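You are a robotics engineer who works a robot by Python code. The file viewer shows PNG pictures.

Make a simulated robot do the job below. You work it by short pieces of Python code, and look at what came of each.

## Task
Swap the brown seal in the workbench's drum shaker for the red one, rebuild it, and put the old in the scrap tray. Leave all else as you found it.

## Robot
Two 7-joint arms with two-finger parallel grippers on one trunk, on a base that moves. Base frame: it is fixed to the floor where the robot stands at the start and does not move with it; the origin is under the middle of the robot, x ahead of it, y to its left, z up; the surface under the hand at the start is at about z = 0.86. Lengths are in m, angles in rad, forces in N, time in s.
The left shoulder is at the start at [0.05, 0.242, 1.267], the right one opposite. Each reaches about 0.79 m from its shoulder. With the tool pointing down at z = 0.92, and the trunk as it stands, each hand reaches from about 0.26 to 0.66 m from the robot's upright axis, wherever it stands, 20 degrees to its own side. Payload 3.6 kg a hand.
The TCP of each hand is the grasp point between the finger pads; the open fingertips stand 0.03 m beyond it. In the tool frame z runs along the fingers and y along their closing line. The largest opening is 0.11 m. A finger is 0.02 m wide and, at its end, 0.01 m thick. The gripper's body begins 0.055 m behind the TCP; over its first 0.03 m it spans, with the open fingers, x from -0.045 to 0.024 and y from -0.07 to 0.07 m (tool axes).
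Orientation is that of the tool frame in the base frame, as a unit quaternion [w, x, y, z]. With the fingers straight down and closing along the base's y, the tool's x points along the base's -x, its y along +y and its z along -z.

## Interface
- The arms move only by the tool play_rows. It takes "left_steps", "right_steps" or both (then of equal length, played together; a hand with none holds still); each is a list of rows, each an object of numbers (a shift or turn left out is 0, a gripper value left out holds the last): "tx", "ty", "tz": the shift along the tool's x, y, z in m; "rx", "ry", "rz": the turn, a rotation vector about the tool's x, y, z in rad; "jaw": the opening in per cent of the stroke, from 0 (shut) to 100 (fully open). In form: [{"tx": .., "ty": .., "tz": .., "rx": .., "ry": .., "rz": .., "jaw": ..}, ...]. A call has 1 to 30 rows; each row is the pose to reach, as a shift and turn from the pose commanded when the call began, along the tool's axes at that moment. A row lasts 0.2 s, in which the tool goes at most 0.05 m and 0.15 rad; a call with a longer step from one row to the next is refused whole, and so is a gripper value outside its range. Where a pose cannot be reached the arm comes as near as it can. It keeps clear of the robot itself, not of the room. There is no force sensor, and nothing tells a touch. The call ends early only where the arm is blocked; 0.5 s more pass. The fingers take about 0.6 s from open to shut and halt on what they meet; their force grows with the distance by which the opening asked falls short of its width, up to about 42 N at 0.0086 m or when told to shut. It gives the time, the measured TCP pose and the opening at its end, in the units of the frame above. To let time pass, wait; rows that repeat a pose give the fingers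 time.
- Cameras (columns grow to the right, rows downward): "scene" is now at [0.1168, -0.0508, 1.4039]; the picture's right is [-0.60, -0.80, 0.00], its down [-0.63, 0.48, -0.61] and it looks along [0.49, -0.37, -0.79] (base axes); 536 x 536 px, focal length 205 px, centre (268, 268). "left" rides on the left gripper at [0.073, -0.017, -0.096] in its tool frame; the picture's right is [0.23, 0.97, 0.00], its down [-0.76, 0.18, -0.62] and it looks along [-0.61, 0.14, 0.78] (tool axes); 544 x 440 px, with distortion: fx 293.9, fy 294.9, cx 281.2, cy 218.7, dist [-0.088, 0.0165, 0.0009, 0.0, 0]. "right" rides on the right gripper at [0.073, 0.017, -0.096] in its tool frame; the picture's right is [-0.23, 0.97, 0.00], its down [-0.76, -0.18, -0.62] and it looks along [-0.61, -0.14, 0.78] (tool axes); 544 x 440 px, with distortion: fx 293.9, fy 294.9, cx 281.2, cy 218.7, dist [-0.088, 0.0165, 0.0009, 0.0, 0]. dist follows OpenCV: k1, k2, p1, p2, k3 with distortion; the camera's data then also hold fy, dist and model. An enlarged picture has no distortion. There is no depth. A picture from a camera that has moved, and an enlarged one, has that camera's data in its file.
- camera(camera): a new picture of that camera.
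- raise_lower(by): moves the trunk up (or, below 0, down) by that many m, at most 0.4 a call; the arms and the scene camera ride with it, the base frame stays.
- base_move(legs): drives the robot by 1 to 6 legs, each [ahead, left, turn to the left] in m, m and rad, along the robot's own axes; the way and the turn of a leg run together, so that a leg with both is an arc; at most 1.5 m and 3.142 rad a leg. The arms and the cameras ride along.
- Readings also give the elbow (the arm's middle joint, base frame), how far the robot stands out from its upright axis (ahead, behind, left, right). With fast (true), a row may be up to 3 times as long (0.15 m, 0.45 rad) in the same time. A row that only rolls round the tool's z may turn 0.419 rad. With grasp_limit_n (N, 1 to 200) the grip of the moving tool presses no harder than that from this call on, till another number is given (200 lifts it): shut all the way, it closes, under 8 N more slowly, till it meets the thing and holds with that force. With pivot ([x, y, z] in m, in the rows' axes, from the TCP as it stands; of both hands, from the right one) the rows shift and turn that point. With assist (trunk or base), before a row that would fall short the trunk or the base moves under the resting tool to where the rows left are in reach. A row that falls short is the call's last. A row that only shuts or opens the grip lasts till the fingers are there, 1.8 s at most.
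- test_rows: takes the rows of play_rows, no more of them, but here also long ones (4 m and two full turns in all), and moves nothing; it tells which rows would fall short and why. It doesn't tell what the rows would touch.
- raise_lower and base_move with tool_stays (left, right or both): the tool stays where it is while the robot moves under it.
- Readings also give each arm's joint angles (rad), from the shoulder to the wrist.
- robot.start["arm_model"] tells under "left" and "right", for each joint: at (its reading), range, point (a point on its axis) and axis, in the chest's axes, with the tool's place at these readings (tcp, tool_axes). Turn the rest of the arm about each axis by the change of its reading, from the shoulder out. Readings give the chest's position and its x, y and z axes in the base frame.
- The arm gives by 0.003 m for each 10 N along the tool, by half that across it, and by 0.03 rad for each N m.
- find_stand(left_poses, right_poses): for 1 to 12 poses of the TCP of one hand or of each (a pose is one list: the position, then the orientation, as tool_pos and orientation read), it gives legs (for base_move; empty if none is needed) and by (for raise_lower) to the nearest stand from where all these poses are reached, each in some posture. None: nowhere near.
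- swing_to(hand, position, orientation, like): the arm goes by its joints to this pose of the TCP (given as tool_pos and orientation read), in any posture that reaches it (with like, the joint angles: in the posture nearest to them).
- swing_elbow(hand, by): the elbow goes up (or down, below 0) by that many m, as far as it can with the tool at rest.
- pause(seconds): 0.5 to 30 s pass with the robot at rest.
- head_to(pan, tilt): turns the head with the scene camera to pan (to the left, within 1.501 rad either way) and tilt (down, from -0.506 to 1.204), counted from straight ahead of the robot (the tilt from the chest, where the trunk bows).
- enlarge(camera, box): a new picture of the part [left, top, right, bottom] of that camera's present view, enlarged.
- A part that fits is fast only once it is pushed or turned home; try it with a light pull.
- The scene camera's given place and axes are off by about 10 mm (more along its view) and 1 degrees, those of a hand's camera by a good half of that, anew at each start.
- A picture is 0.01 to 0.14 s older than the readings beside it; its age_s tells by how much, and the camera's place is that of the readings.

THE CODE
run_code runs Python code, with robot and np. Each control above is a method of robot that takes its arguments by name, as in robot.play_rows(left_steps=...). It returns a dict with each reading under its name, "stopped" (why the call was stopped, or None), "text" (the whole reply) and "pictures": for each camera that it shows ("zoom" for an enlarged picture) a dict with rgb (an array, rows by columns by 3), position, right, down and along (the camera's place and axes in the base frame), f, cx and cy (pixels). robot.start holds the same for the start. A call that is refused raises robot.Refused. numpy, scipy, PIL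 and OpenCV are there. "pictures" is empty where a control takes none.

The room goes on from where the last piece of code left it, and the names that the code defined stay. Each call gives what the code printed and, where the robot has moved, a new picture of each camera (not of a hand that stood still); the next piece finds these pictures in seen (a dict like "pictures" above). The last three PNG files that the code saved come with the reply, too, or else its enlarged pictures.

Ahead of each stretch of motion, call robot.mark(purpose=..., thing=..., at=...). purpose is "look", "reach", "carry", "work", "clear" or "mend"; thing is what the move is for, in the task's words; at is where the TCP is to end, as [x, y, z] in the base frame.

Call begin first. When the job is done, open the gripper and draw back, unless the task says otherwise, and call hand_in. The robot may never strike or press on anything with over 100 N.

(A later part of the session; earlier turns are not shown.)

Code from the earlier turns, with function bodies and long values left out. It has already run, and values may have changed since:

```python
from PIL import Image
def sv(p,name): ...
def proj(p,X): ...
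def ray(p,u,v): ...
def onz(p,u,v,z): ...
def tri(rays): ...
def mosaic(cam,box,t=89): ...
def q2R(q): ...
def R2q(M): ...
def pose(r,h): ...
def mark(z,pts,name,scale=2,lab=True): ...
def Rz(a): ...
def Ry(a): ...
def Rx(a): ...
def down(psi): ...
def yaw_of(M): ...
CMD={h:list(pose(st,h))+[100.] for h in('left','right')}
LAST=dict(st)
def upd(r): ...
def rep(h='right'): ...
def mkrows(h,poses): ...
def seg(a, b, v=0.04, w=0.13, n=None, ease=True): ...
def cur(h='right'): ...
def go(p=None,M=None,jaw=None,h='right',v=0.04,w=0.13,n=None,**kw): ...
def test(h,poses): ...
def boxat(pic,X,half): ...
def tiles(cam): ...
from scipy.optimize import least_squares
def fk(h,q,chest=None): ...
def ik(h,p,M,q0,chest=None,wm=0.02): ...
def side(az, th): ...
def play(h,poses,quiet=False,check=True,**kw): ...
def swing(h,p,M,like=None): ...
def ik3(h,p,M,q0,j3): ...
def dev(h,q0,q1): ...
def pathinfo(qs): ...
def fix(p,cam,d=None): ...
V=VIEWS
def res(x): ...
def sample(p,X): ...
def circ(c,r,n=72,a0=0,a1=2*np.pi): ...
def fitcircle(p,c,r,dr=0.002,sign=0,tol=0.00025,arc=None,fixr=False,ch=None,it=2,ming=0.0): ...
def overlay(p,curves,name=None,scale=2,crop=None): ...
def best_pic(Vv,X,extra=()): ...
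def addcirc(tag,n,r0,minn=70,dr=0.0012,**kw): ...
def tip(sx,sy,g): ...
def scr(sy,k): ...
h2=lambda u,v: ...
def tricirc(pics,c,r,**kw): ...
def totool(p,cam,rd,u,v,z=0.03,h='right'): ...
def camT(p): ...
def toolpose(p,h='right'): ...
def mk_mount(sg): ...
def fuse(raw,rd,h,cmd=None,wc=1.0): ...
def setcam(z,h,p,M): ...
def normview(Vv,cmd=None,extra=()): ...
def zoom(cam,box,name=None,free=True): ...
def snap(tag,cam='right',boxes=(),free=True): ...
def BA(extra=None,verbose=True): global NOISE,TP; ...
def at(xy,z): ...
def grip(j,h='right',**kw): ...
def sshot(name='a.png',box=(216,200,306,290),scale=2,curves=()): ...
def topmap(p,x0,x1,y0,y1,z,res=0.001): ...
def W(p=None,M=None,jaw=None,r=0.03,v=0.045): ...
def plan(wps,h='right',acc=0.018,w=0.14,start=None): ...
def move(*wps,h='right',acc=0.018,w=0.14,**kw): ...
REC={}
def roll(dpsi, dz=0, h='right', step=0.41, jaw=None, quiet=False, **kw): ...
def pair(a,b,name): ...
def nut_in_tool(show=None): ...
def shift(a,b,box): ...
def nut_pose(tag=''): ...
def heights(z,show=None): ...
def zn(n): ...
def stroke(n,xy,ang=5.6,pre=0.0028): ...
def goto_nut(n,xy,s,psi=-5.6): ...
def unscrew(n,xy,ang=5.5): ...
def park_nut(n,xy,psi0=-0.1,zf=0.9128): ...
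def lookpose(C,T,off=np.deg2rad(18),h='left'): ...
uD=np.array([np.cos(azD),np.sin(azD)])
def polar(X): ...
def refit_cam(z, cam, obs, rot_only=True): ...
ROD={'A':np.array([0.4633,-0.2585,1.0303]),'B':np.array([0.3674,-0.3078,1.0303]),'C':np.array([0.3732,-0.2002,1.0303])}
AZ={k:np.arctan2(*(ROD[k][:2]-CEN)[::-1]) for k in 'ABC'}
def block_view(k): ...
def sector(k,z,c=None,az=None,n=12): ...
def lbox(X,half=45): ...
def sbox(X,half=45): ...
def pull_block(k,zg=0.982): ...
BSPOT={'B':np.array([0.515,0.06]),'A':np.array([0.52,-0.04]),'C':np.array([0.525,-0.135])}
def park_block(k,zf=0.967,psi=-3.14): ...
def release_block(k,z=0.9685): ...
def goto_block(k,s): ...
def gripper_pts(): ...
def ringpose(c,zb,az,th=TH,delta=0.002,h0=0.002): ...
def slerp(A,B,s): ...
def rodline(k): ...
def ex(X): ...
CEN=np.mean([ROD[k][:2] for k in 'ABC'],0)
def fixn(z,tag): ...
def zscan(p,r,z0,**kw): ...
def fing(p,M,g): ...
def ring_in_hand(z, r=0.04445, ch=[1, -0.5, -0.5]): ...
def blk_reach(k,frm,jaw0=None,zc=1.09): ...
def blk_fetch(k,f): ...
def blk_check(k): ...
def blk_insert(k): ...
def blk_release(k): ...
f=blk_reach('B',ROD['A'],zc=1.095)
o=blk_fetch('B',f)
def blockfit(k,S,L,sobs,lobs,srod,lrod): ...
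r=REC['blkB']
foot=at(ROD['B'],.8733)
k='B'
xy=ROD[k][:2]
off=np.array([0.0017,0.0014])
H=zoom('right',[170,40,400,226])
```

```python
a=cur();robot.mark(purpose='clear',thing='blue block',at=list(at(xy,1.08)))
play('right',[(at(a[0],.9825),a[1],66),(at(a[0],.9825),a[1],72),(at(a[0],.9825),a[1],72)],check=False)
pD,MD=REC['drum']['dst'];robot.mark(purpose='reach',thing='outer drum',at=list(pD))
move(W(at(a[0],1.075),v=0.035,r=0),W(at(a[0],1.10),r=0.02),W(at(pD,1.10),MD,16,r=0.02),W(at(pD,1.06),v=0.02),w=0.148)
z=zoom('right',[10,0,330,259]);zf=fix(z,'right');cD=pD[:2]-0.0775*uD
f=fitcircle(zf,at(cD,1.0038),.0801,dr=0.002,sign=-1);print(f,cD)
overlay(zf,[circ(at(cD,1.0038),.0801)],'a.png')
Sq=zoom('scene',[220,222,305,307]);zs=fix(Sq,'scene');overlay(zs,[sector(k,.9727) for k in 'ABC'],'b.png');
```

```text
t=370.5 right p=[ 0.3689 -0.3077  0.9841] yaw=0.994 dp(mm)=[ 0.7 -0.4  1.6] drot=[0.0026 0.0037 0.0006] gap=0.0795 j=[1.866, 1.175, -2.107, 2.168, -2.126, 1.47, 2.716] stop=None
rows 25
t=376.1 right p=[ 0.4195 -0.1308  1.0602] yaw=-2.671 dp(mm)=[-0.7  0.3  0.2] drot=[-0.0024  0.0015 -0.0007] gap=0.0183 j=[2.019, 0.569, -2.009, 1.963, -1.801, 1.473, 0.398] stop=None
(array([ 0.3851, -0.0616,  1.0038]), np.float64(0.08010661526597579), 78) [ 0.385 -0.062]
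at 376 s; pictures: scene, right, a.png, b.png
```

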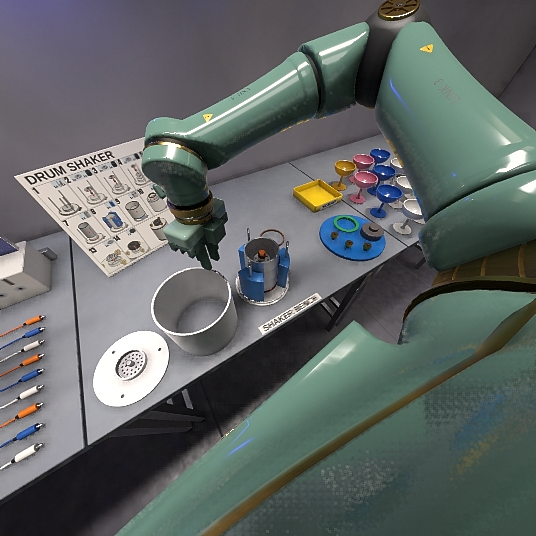

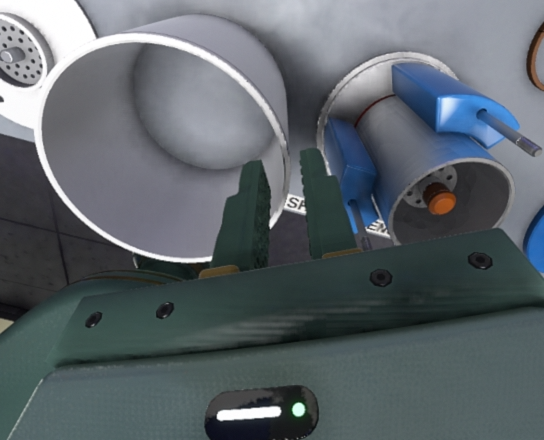

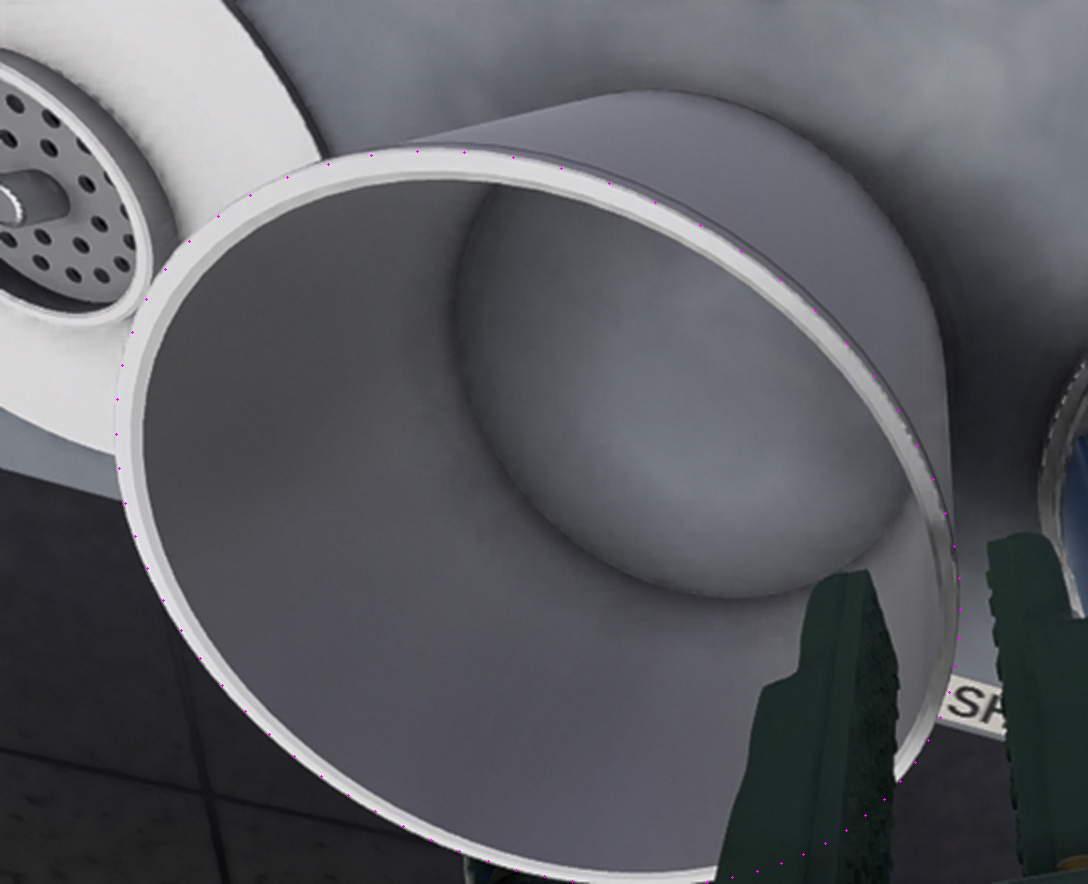

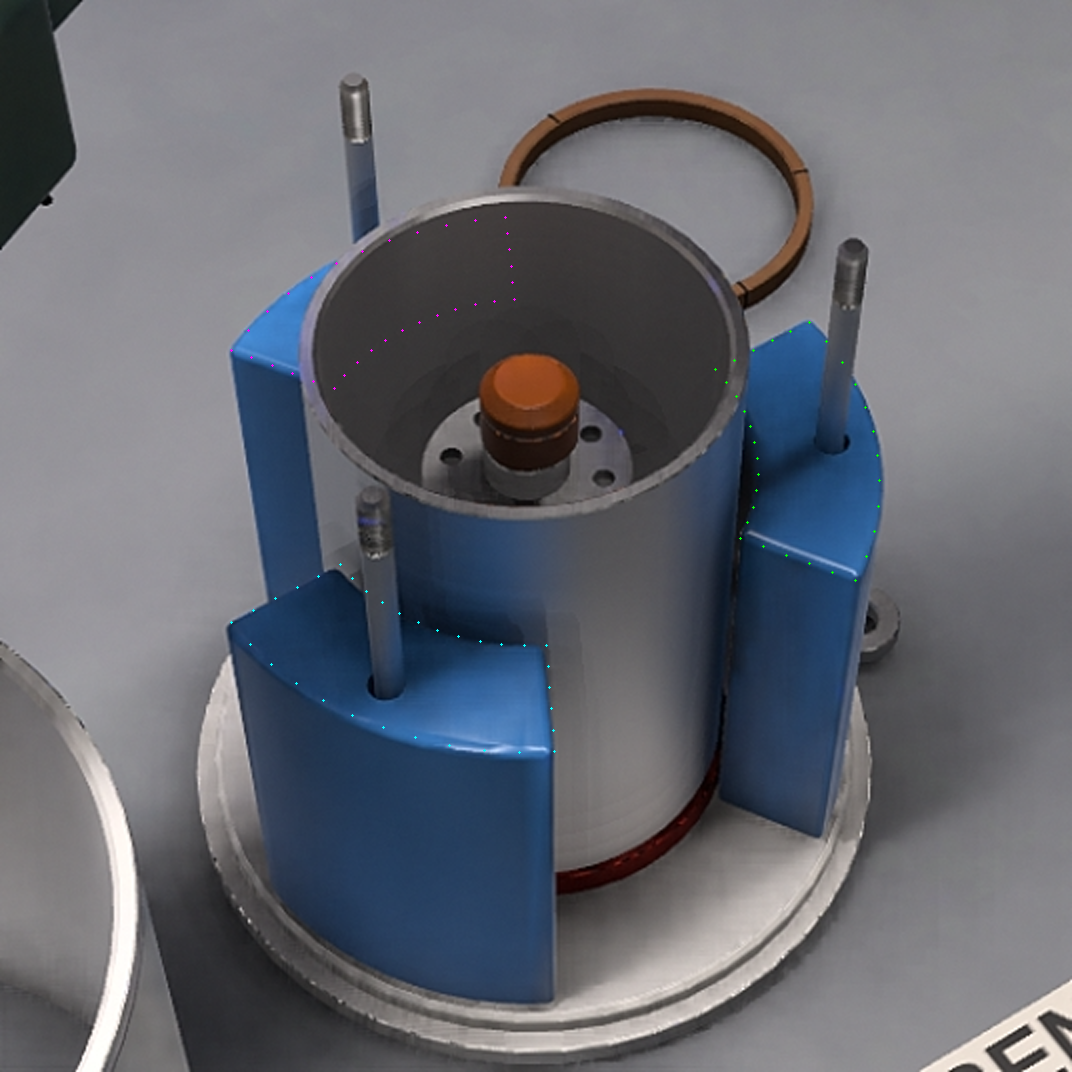

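```python
pg=at(pD,0.984)
go(pg,jaw=14,v=0.03,quiet=True);grip(0,grasp_limit_n=200)
GD=CEN+0.0775*uD
robot.mark(purpose='carry',thing='outer drum',at=list(at(GD,0.992)))
move(W(at(pg,1.192),v=0.04,r=0.025),W(at(GD,1.192),r=0.015,v=0.035),W(at(GD,1.13),v=0.025,r=0),W(at(GD,1.106),v=0.012),acc=0.012)
def drum_check():
    zb=cur()[0][2]-0.992+0.8668
    H=zoom('right',[0,0,330,267]);print('in hand',shift(REC['drum']['pic'],H,(20,110,120,160)),shift(REC['drum']['pic'],H,(380,255,470,380)))
    Sq=zoom('scene',[205,190,325,310]);zs=fix(Sq,'scene');L=zoom('left',lbox(at(CEN,zb+.02),60));zl=fix(L,'left')
    cv=[circ(at(CEN,zb),.080,100),circ(at(CEN,zb+.145),.080,100),circ(at(CEN,.8668),.080,100)]
    print('scene rim',fitcircle(zs,at(CEN,zb+.145),.0801,dr=.003,fixr=True),'bottom',fitcircle(zs,at(CEN,zb),.080,dr=.003,fixr=True,arc=(1.2,3.9)),'ledge',fitcircle(zs,at(CEN,.8668),.080,dr=.002,fixr=True,arc=(1.2,3.9)))
    overlay(zs,cv,'a.png');overlay(zl,cv,'b.png');overlay(fix(H,'right'),cv,'c.png')
drum_check()
```

```text
t=378.1 right p=[ 0.4189 -0.132   0.9842] yaw=-2.669 dp(mm)=[-1.3 -0.9  0.2] drot=[0.0019 0.0005 0.0013] gap=0.0044 j=[1.859, 0.541, -2.07, 1.93, -1.929, 1.347, 0.49] stop=None
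rows 21
t=382.8 right p=[ 0.4381 -0.3258  1.108 ] yaw=-2.673 dp(mm)=[ 1.5 -1.2  2. ] drot=[-0.0034 -0.0029 -0.0031] gap=0.0044 j=[2.248, 1.042, -2.187, 1.911, -1.841, 1.667, -0.215] stop=None
in hand [ 5.16 -0.27  0.96] [20.27 21.63  0.67]
scene rim (array([ 0.402 , -0.2552,  1.1258]), 0.0801, 73) bottom (array([ 0.4026, -0.2565,  0.9808]), 0.08, 83) ledge (array([ 0.4017, -0.2553,  0.8668]), 0.08, 103)
at 383 s; pictures: scene, right, a.png, b.png, c.png
```

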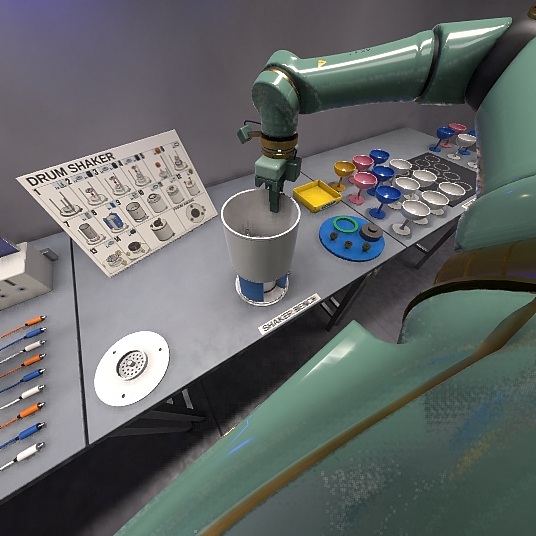

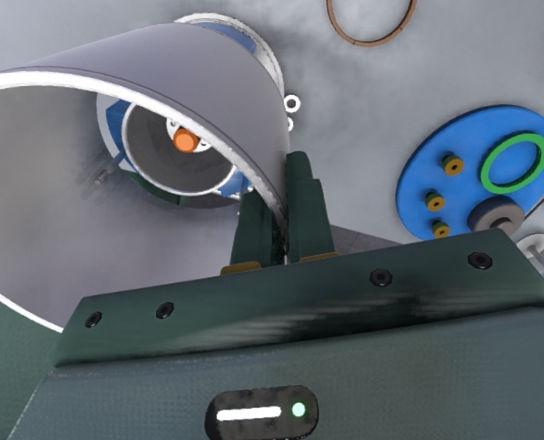

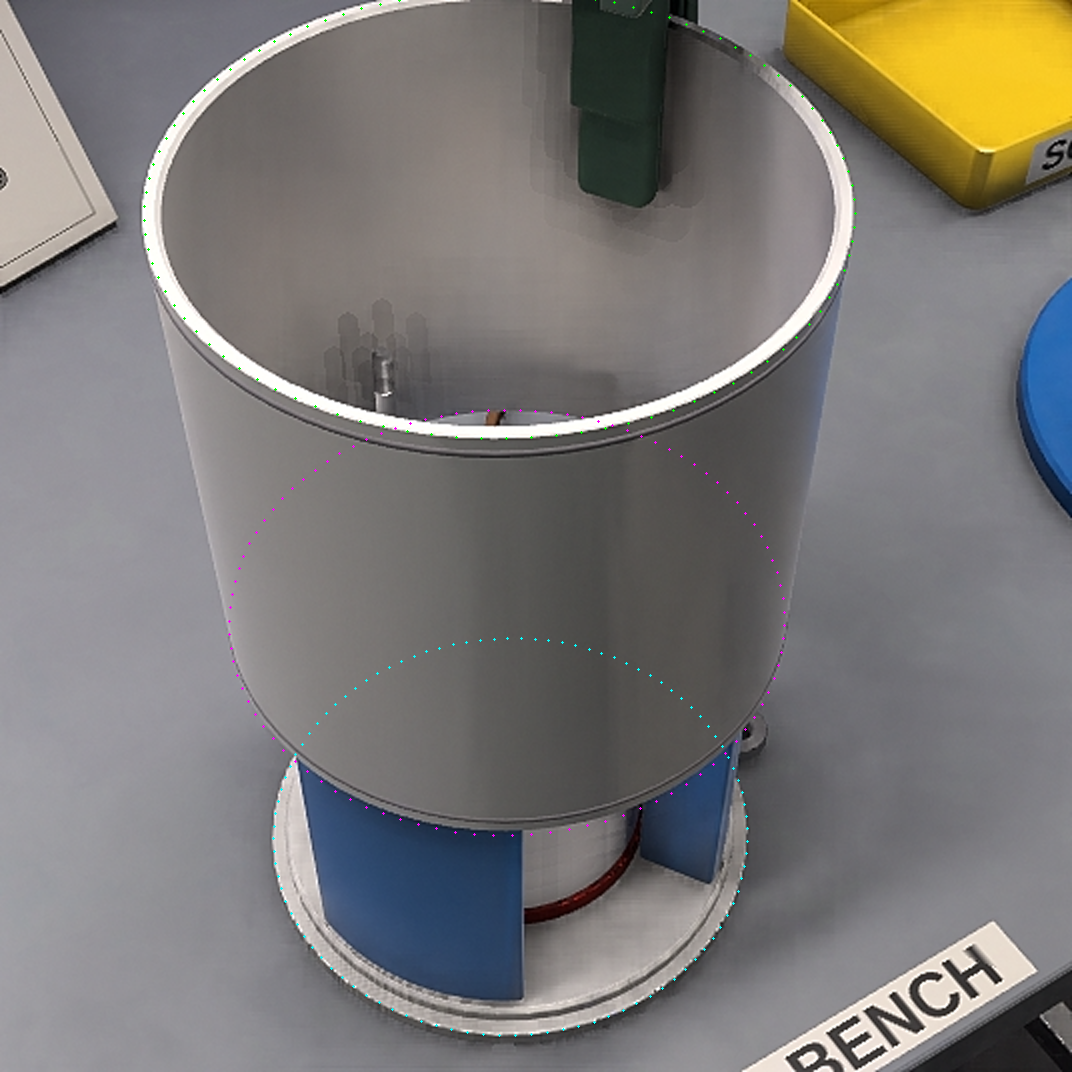

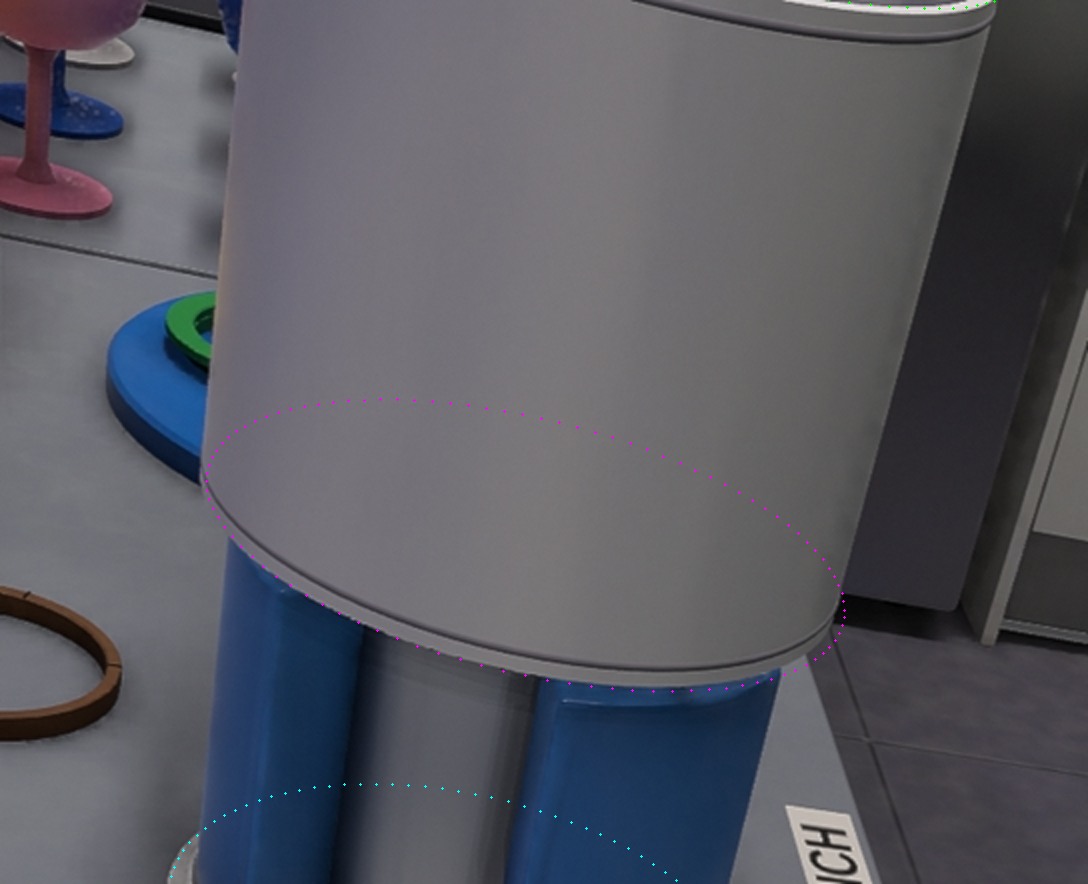

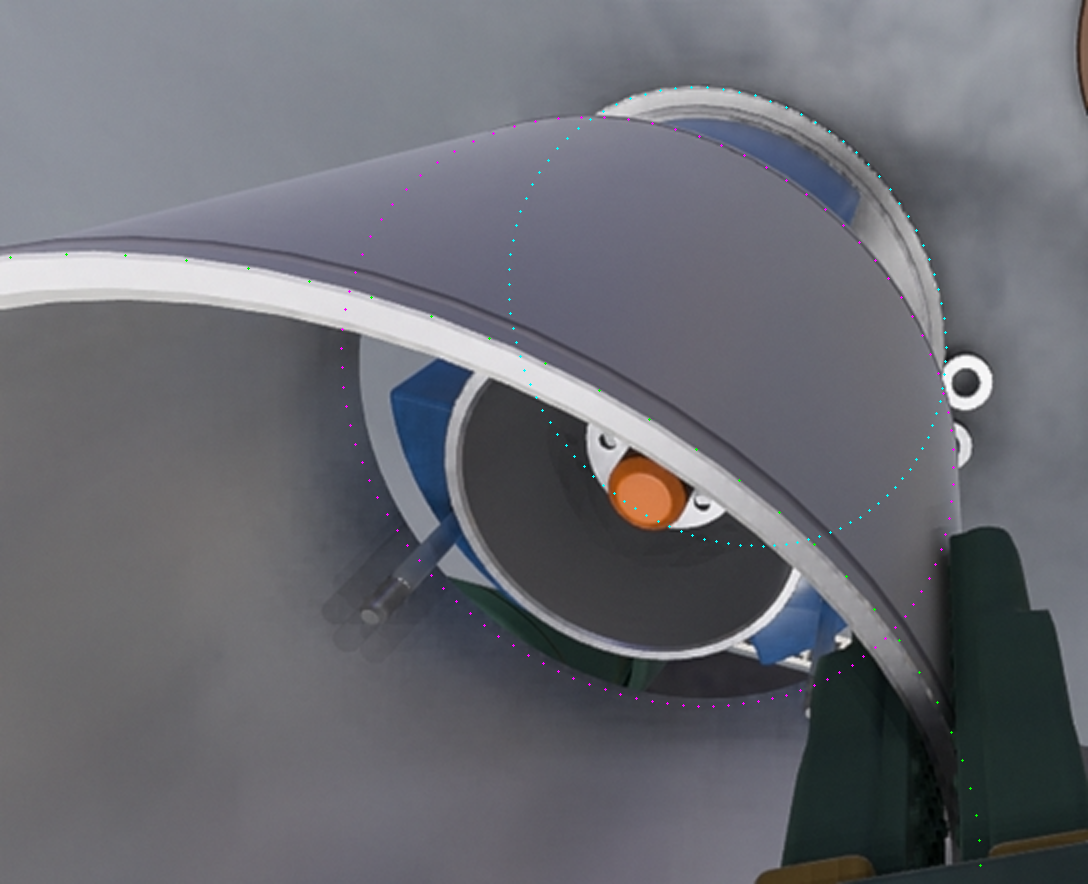

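```python
import inspect
print(cur())
print(CMD)
print({k:(list(v.keys()) if isinstance(v,dict) else type(v)) for k,v in REC.items()})
p=robot.camera(camera='right'); 
from PIL import Image
Image.fromarray(p['pictures']['right']['rgb']).save('r.png')
p=robot.camera(camera='left'); 
Image.fromarray(p['pictures']['left']['rgb']).save('l.png')
p=robot.camera(camera='scene'); 
Image.fromarray(p['pictures']['scene']['rgb']).save('s.png')
```

```text
(array([ 0.4366, -0.3246,  1.106 ]), array([[ 0.891,  0.454,  0.   ],
       [ 0.454, -0.891,  0.   ],
       [ 0.   ,  0.   , -1.   ]]), 0.0)
{'left': [array([0.5116, 0.2743, 1.1625]), array([[-0.0114, -0.9715, -0.2367],
       [-0.0468,  0.237 , -0.9704],
       [ 0.9988,  0.    , -0.0482]]), 100.0], 'right': [array([ 0.4366, -0.3246,  1.106 ]), array([[ 0.891,  0.454,  0.   ],
       [ 0.454, -0.891,  0.   ],
       [ 0.   ,  0.   , -1.   ]]), 0.0]}
{'cap': ['src', 'dst'], 'B': ['dst'], 'A': ['dst'], 'C': ['dst'], 'lid': ['src', 'pic', 'holeA', 'dst', 'pic_dst'], 'drum': ['src', 'dst', 'pic'], 'green': ['src', 'pic', 'dst'], 'blkB': ['src', 'pic0', 'up', 'pic1', 'l', 's', 'h', 'dst', 'picd'], 'blkA': ['src', 'pic0', 'up', 'pic1', 'l', 's', 'h', 'dst', 'picd'], 'blkC': ['src', 'pic0', 'up', 'pic1', 'l', 's', 'h', 'dst', 'picd'], 'tube': ['src', 'pic0', 'pic1', 'dst'], 'seal': ['pic0', 'pic1', 'pic2', 's2', 'l2']}
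at 383 s; pictures: r.png, l.png, s.png
```

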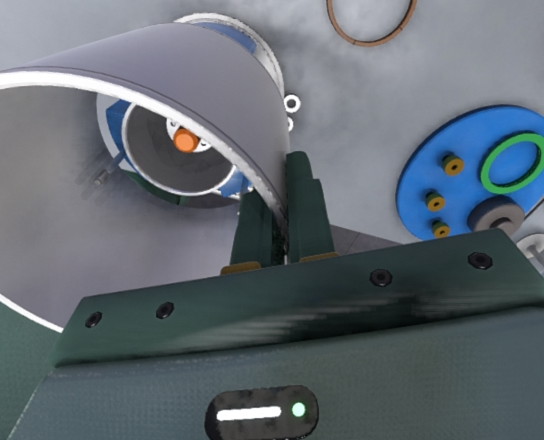

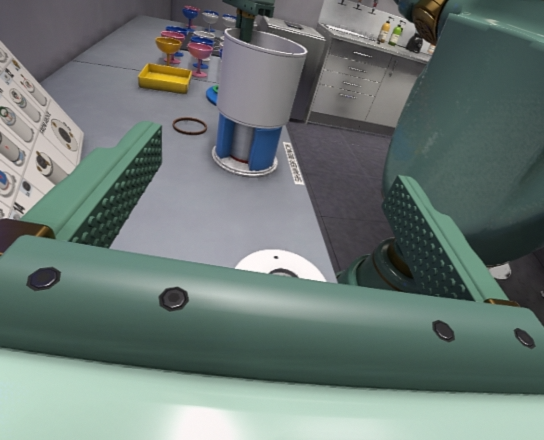

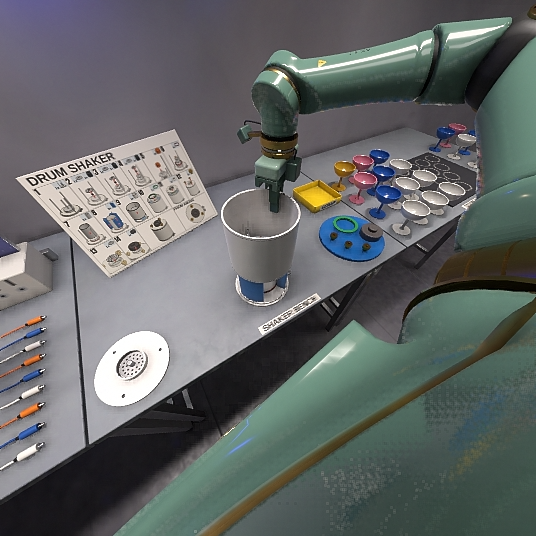

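```python
robot.mark(purpose='carry',thing='outer drum',at=list(at(GD,0.992)))
move(W(at(GD,1.09),down(-2.67),0,v=0.01),W(at(GD,1.0025),down(-2.67),0,v=0.02))
drum_check()
```

```text
rows 7
t=384.6 right p=[ 0.4361 -0.3247  1.0041] yaw=-2.671 dp(mm)=[-0.5 -0.1  1.6] drot=[-0.0034 -0.0029 -0.001 ] gap=0.0044 j=[1.969, 1.044, -2.166, 1.906, -1.948, 1.438, -0.073] stop=None
in hand [ 4.61 -0.17  0.99] [ 0.31 -1.35  0.99]
scene rim (array([ 0.4009, -0.2554,  1.0223]), 0.0801, 77) bottom (array([ 0.4014, -0.2564,  0.8773]), 0.08, 55) ledge (array([ 0.4017, -0.2552,  0.8668]), 0.08, 74)
at 385 s; pictures: scene, right, a.png, b.png, c.png
```

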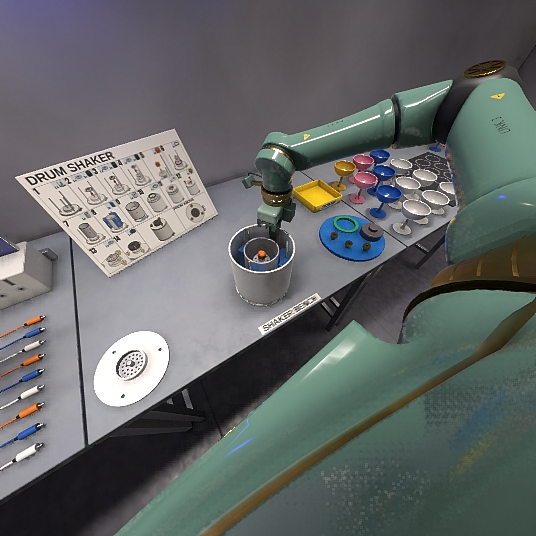

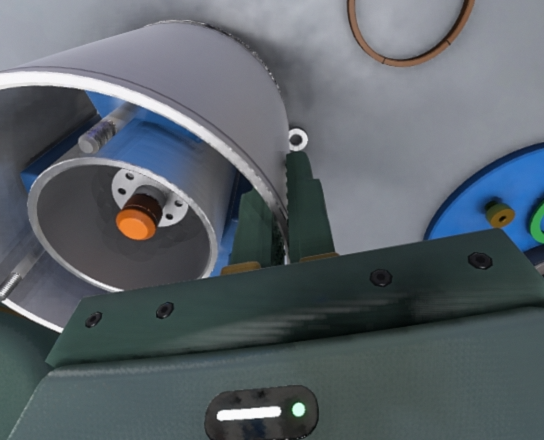

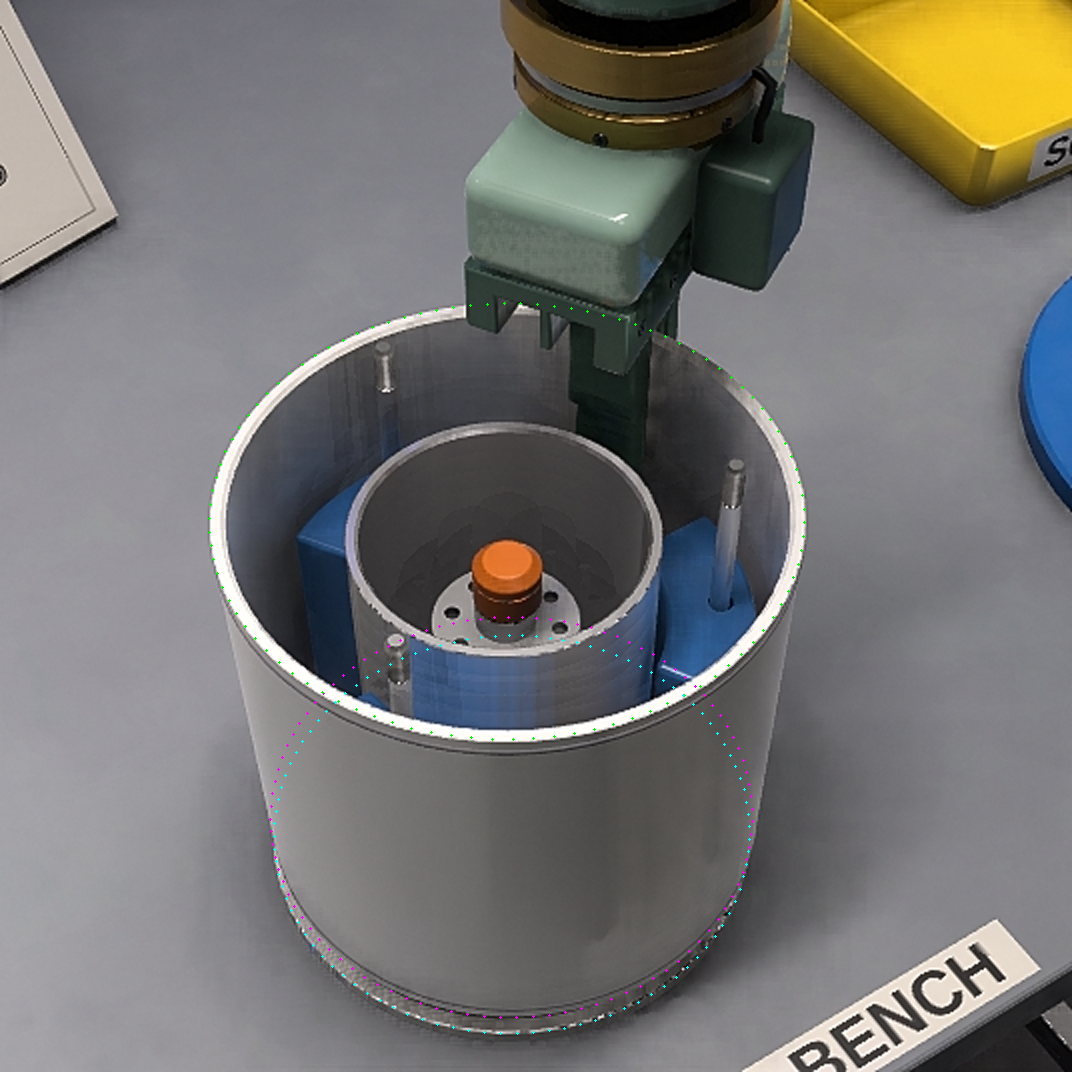

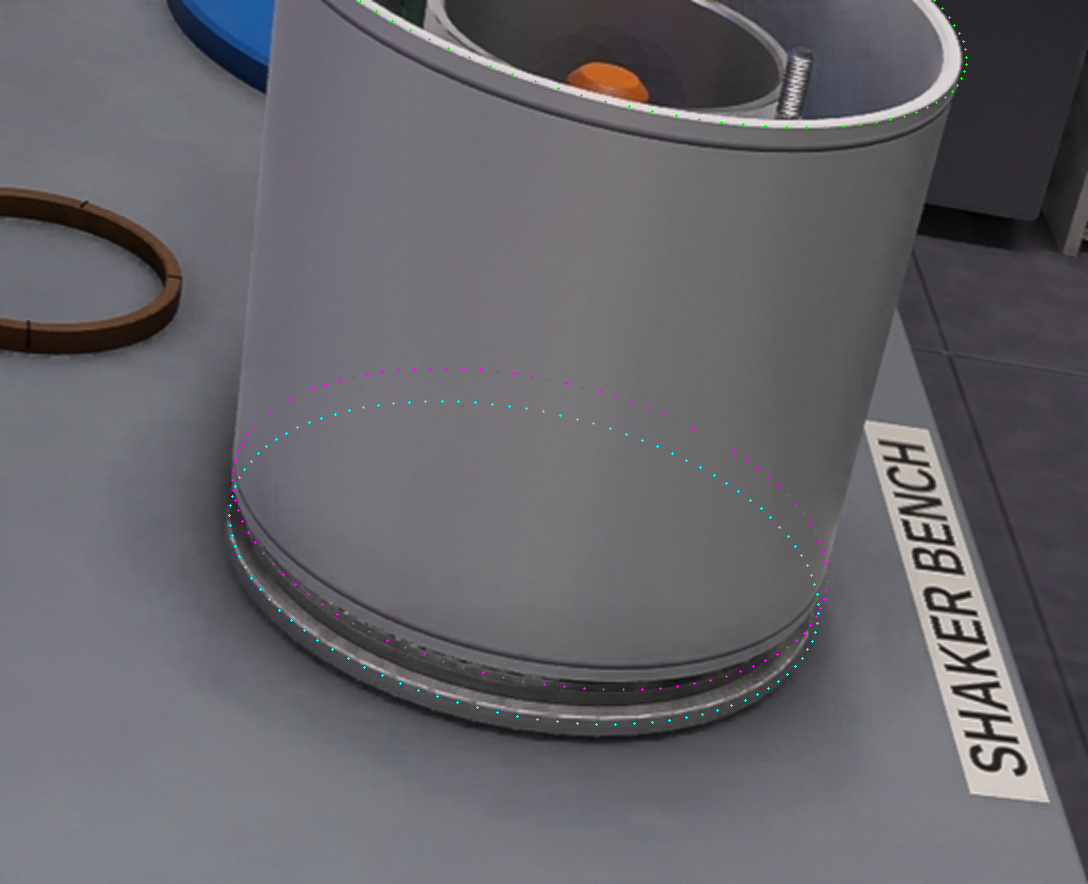

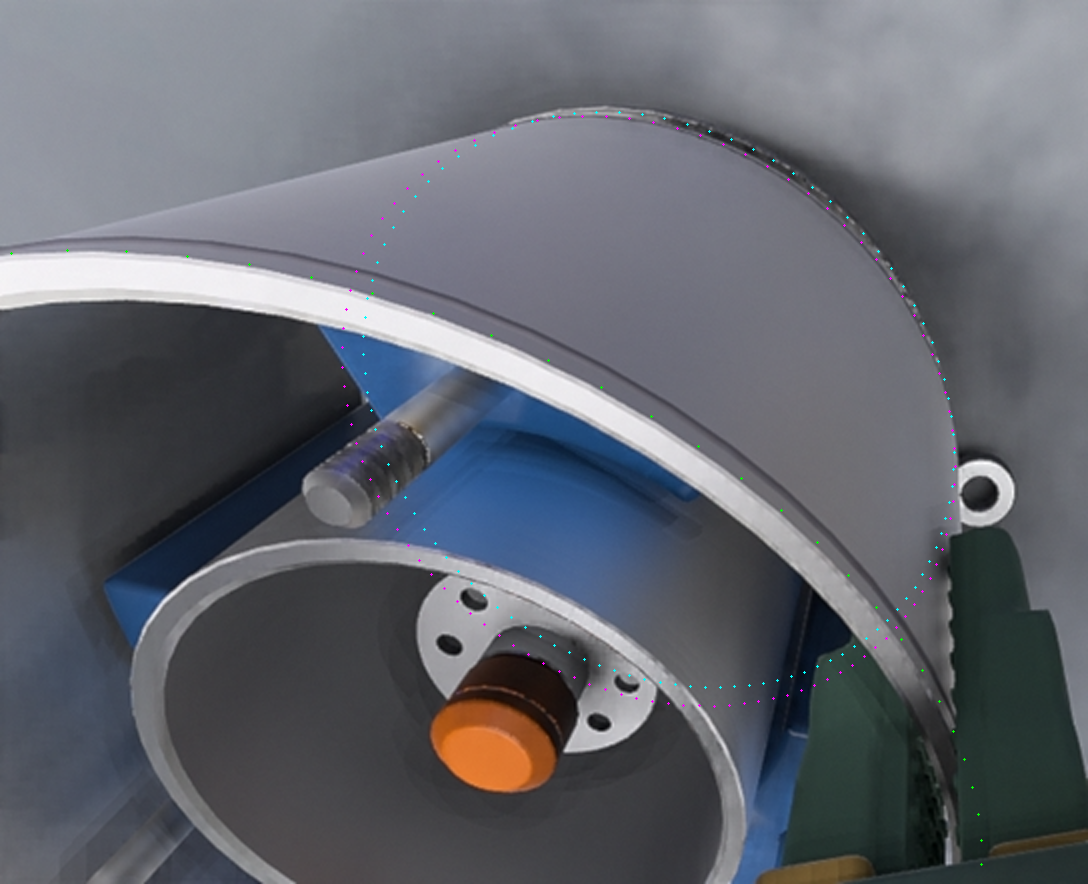

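```python
robot.mark(purpose='work',thing='outer drum',at=list(at(GD,0.990)))
go(at(GD,0.990),v=0.003)
drum_check()
```

```text
t=386.0 right p=[ 0.4357 -0.3239  0.9915] yaw=-2.669 dp(mm)=[-0.9  0.7  1.5] drot=[0.0019 0.0005 0.0009] gap=0.0044 j=[1.937, 1.038, -2.164, 1.89, -1.948, 1.41, -0.068] stop=None
in hand [-0.28 -0.65  0.99] [ 0.42 -1.48  0.98]
scene rim (array([ 0.4032, -0.2568,  1.0098]), 0.0801, 107) bottom (array([ 0.4021, -0.2558,  0.8648]), 0.08, 56) ledge (array([ 0.4014, -0.2553,  0.8668]), 0.08, 70)
at 386 s; pictures: scene, right, a.png, b.png, c.png
```

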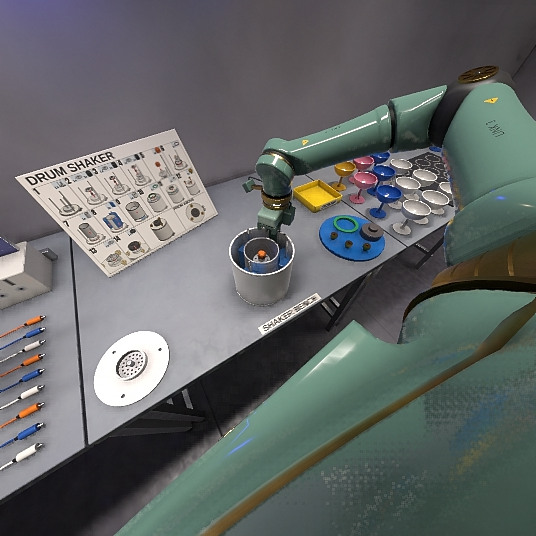

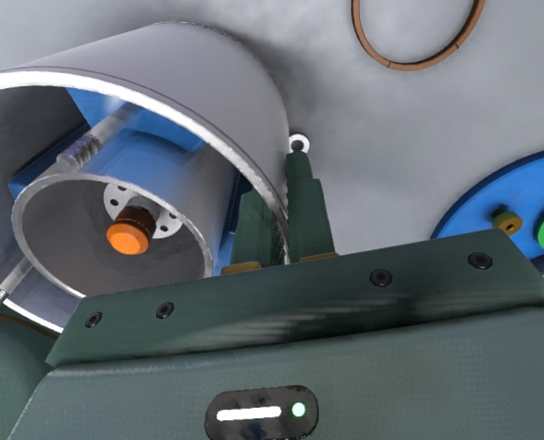

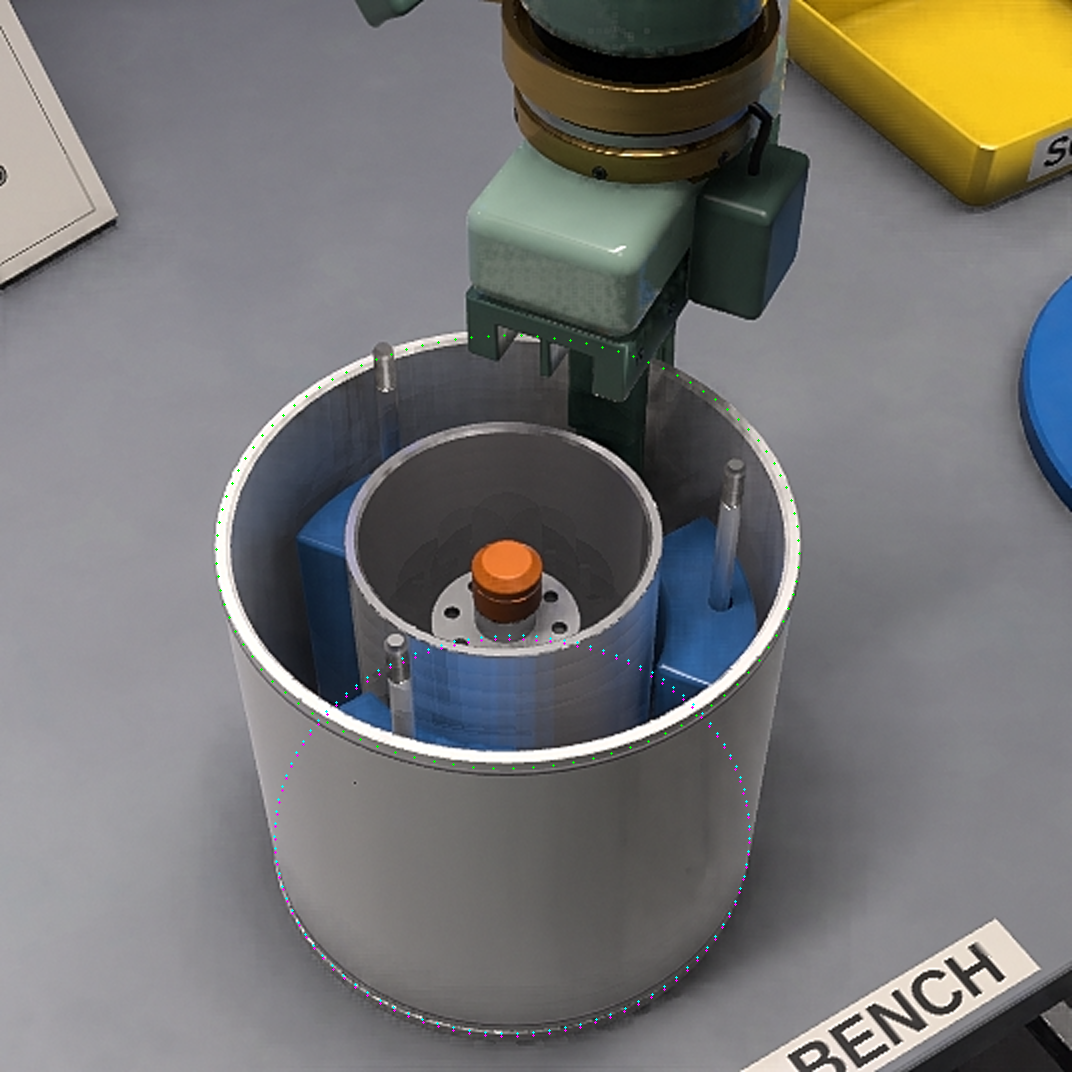

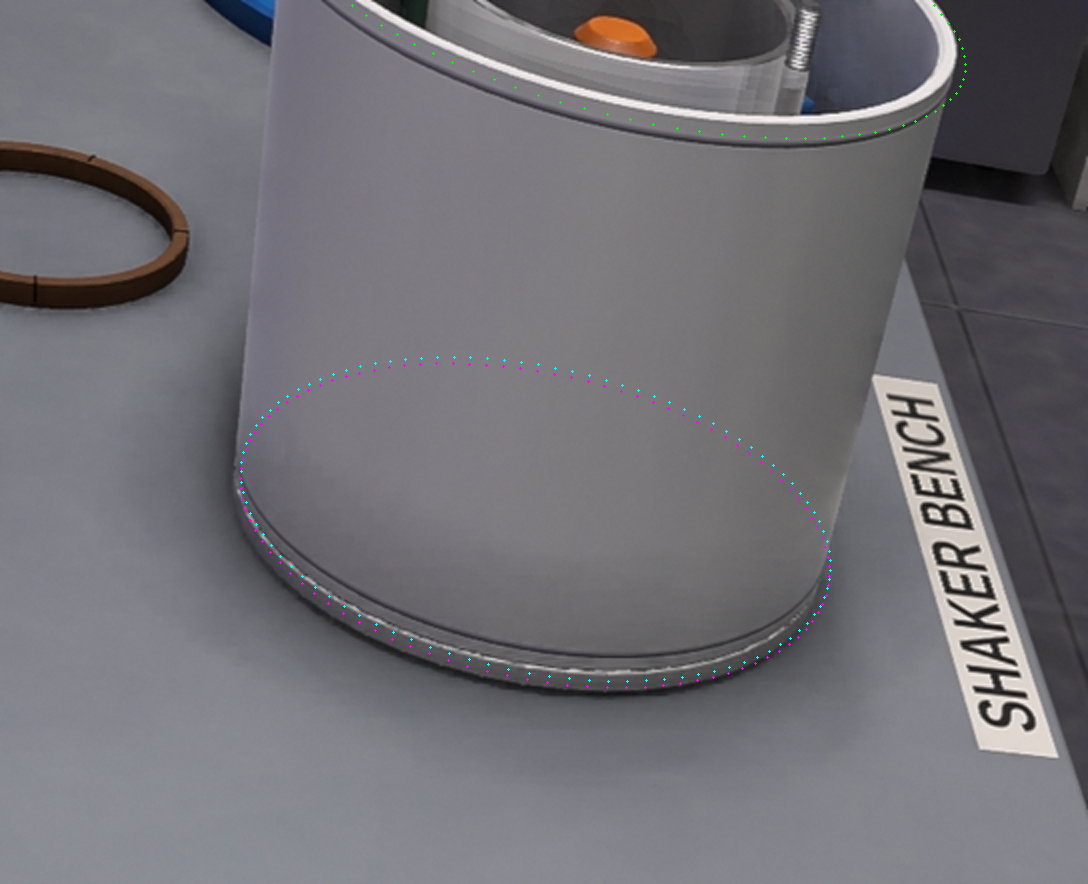

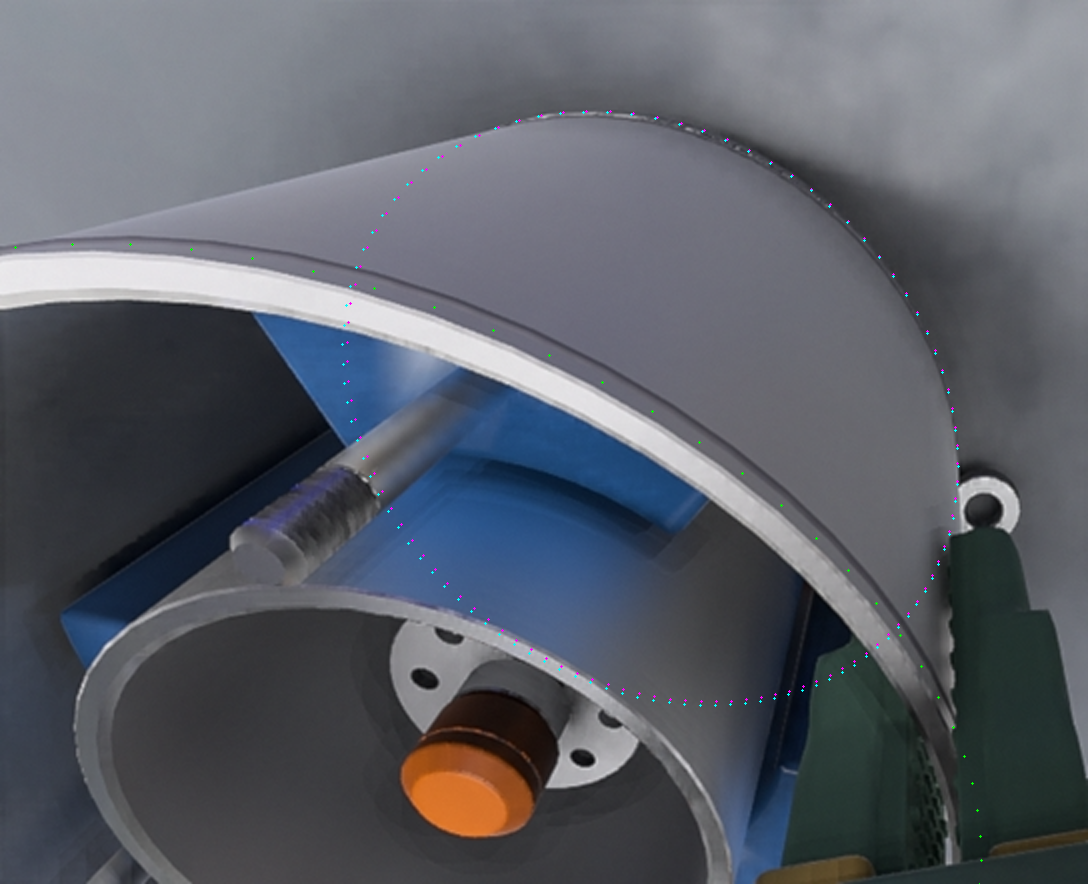

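```python
Sq=zoom('scene',[205,190,325,310]);zs=fix(Sq,'scene')
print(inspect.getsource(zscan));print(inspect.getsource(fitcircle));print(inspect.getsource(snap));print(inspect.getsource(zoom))
print(zscan(zs,0.0801,1.012,dr=0.003))
print(list(V.keys()))
P=fix(robot.camera(camera='right')['pictures']['right'],'right')
print(onz(P,(298,143),0.861) if True else None)
```

```text
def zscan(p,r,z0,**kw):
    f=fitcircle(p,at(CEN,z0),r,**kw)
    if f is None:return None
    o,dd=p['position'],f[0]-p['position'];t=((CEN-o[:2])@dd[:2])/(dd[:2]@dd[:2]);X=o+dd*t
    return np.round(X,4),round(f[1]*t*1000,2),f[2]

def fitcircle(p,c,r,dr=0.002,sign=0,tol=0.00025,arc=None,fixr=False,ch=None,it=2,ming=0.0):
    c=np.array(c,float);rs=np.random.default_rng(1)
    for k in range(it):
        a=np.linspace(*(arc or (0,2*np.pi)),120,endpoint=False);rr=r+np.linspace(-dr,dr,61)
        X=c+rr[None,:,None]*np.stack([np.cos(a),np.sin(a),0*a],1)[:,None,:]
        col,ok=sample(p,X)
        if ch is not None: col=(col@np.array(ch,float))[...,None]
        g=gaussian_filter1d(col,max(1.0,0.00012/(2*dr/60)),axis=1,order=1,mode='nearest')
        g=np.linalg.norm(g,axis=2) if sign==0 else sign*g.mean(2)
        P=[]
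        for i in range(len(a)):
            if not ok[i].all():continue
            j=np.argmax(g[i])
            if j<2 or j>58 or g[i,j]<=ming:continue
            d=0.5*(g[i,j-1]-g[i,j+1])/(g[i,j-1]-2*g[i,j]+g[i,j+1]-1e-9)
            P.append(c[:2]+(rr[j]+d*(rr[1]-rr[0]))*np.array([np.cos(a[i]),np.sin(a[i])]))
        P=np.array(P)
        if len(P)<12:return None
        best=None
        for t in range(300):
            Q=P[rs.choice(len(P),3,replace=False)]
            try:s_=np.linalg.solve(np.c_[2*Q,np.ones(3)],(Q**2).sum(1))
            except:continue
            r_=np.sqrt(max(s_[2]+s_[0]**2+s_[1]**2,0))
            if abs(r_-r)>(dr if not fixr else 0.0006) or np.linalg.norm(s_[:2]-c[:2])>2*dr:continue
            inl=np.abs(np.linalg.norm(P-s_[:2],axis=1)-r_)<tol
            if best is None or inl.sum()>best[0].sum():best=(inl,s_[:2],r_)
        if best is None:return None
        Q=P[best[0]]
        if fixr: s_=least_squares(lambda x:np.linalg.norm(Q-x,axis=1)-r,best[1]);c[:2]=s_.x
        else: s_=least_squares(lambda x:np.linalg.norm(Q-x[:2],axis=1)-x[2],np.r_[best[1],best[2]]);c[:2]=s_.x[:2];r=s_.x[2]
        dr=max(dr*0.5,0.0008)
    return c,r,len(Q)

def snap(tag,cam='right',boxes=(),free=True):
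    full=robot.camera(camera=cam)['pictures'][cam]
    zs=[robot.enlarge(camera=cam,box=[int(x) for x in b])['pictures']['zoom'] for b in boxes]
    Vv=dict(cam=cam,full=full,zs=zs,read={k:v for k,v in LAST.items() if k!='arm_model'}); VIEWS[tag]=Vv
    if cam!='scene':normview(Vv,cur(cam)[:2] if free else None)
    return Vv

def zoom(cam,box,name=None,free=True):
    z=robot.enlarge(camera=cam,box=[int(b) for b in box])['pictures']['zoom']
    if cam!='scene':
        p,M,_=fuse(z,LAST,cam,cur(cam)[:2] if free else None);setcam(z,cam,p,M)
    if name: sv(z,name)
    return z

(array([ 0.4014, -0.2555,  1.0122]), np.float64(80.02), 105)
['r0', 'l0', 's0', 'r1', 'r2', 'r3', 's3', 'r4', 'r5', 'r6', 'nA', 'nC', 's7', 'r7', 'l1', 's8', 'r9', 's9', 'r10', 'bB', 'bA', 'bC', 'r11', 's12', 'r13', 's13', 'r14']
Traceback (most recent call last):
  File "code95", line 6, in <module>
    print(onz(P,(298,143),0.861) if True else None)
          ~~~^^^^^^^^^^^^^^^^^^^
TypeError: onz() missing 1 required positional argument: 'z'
at 386 s; pictures: 711_zoom.png
```

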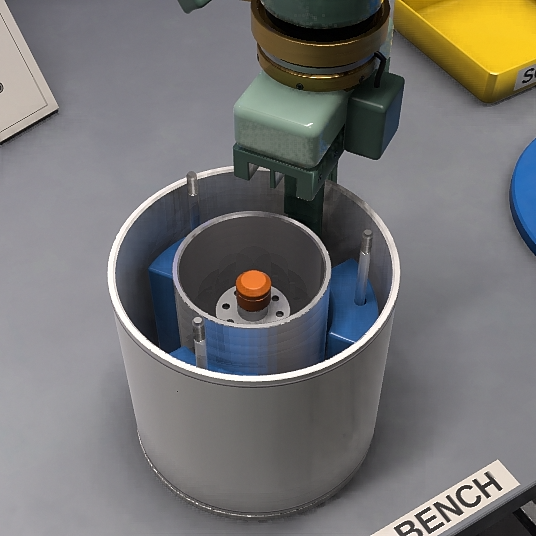

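```python
print(onz(P,298,143,0.861))
ims=[V[k]['full']['rgb'] for k in ['r0','r1','r2','r3','r4','r5']]
Image.fromarray(np.vstack([np.hstack(ims[:3]),np.hstack(ims[3:])])).save('a.png')
```

```text
[ 0.4091 -0.3465  0.861 ]
at 386 s; pictures: a.png
```

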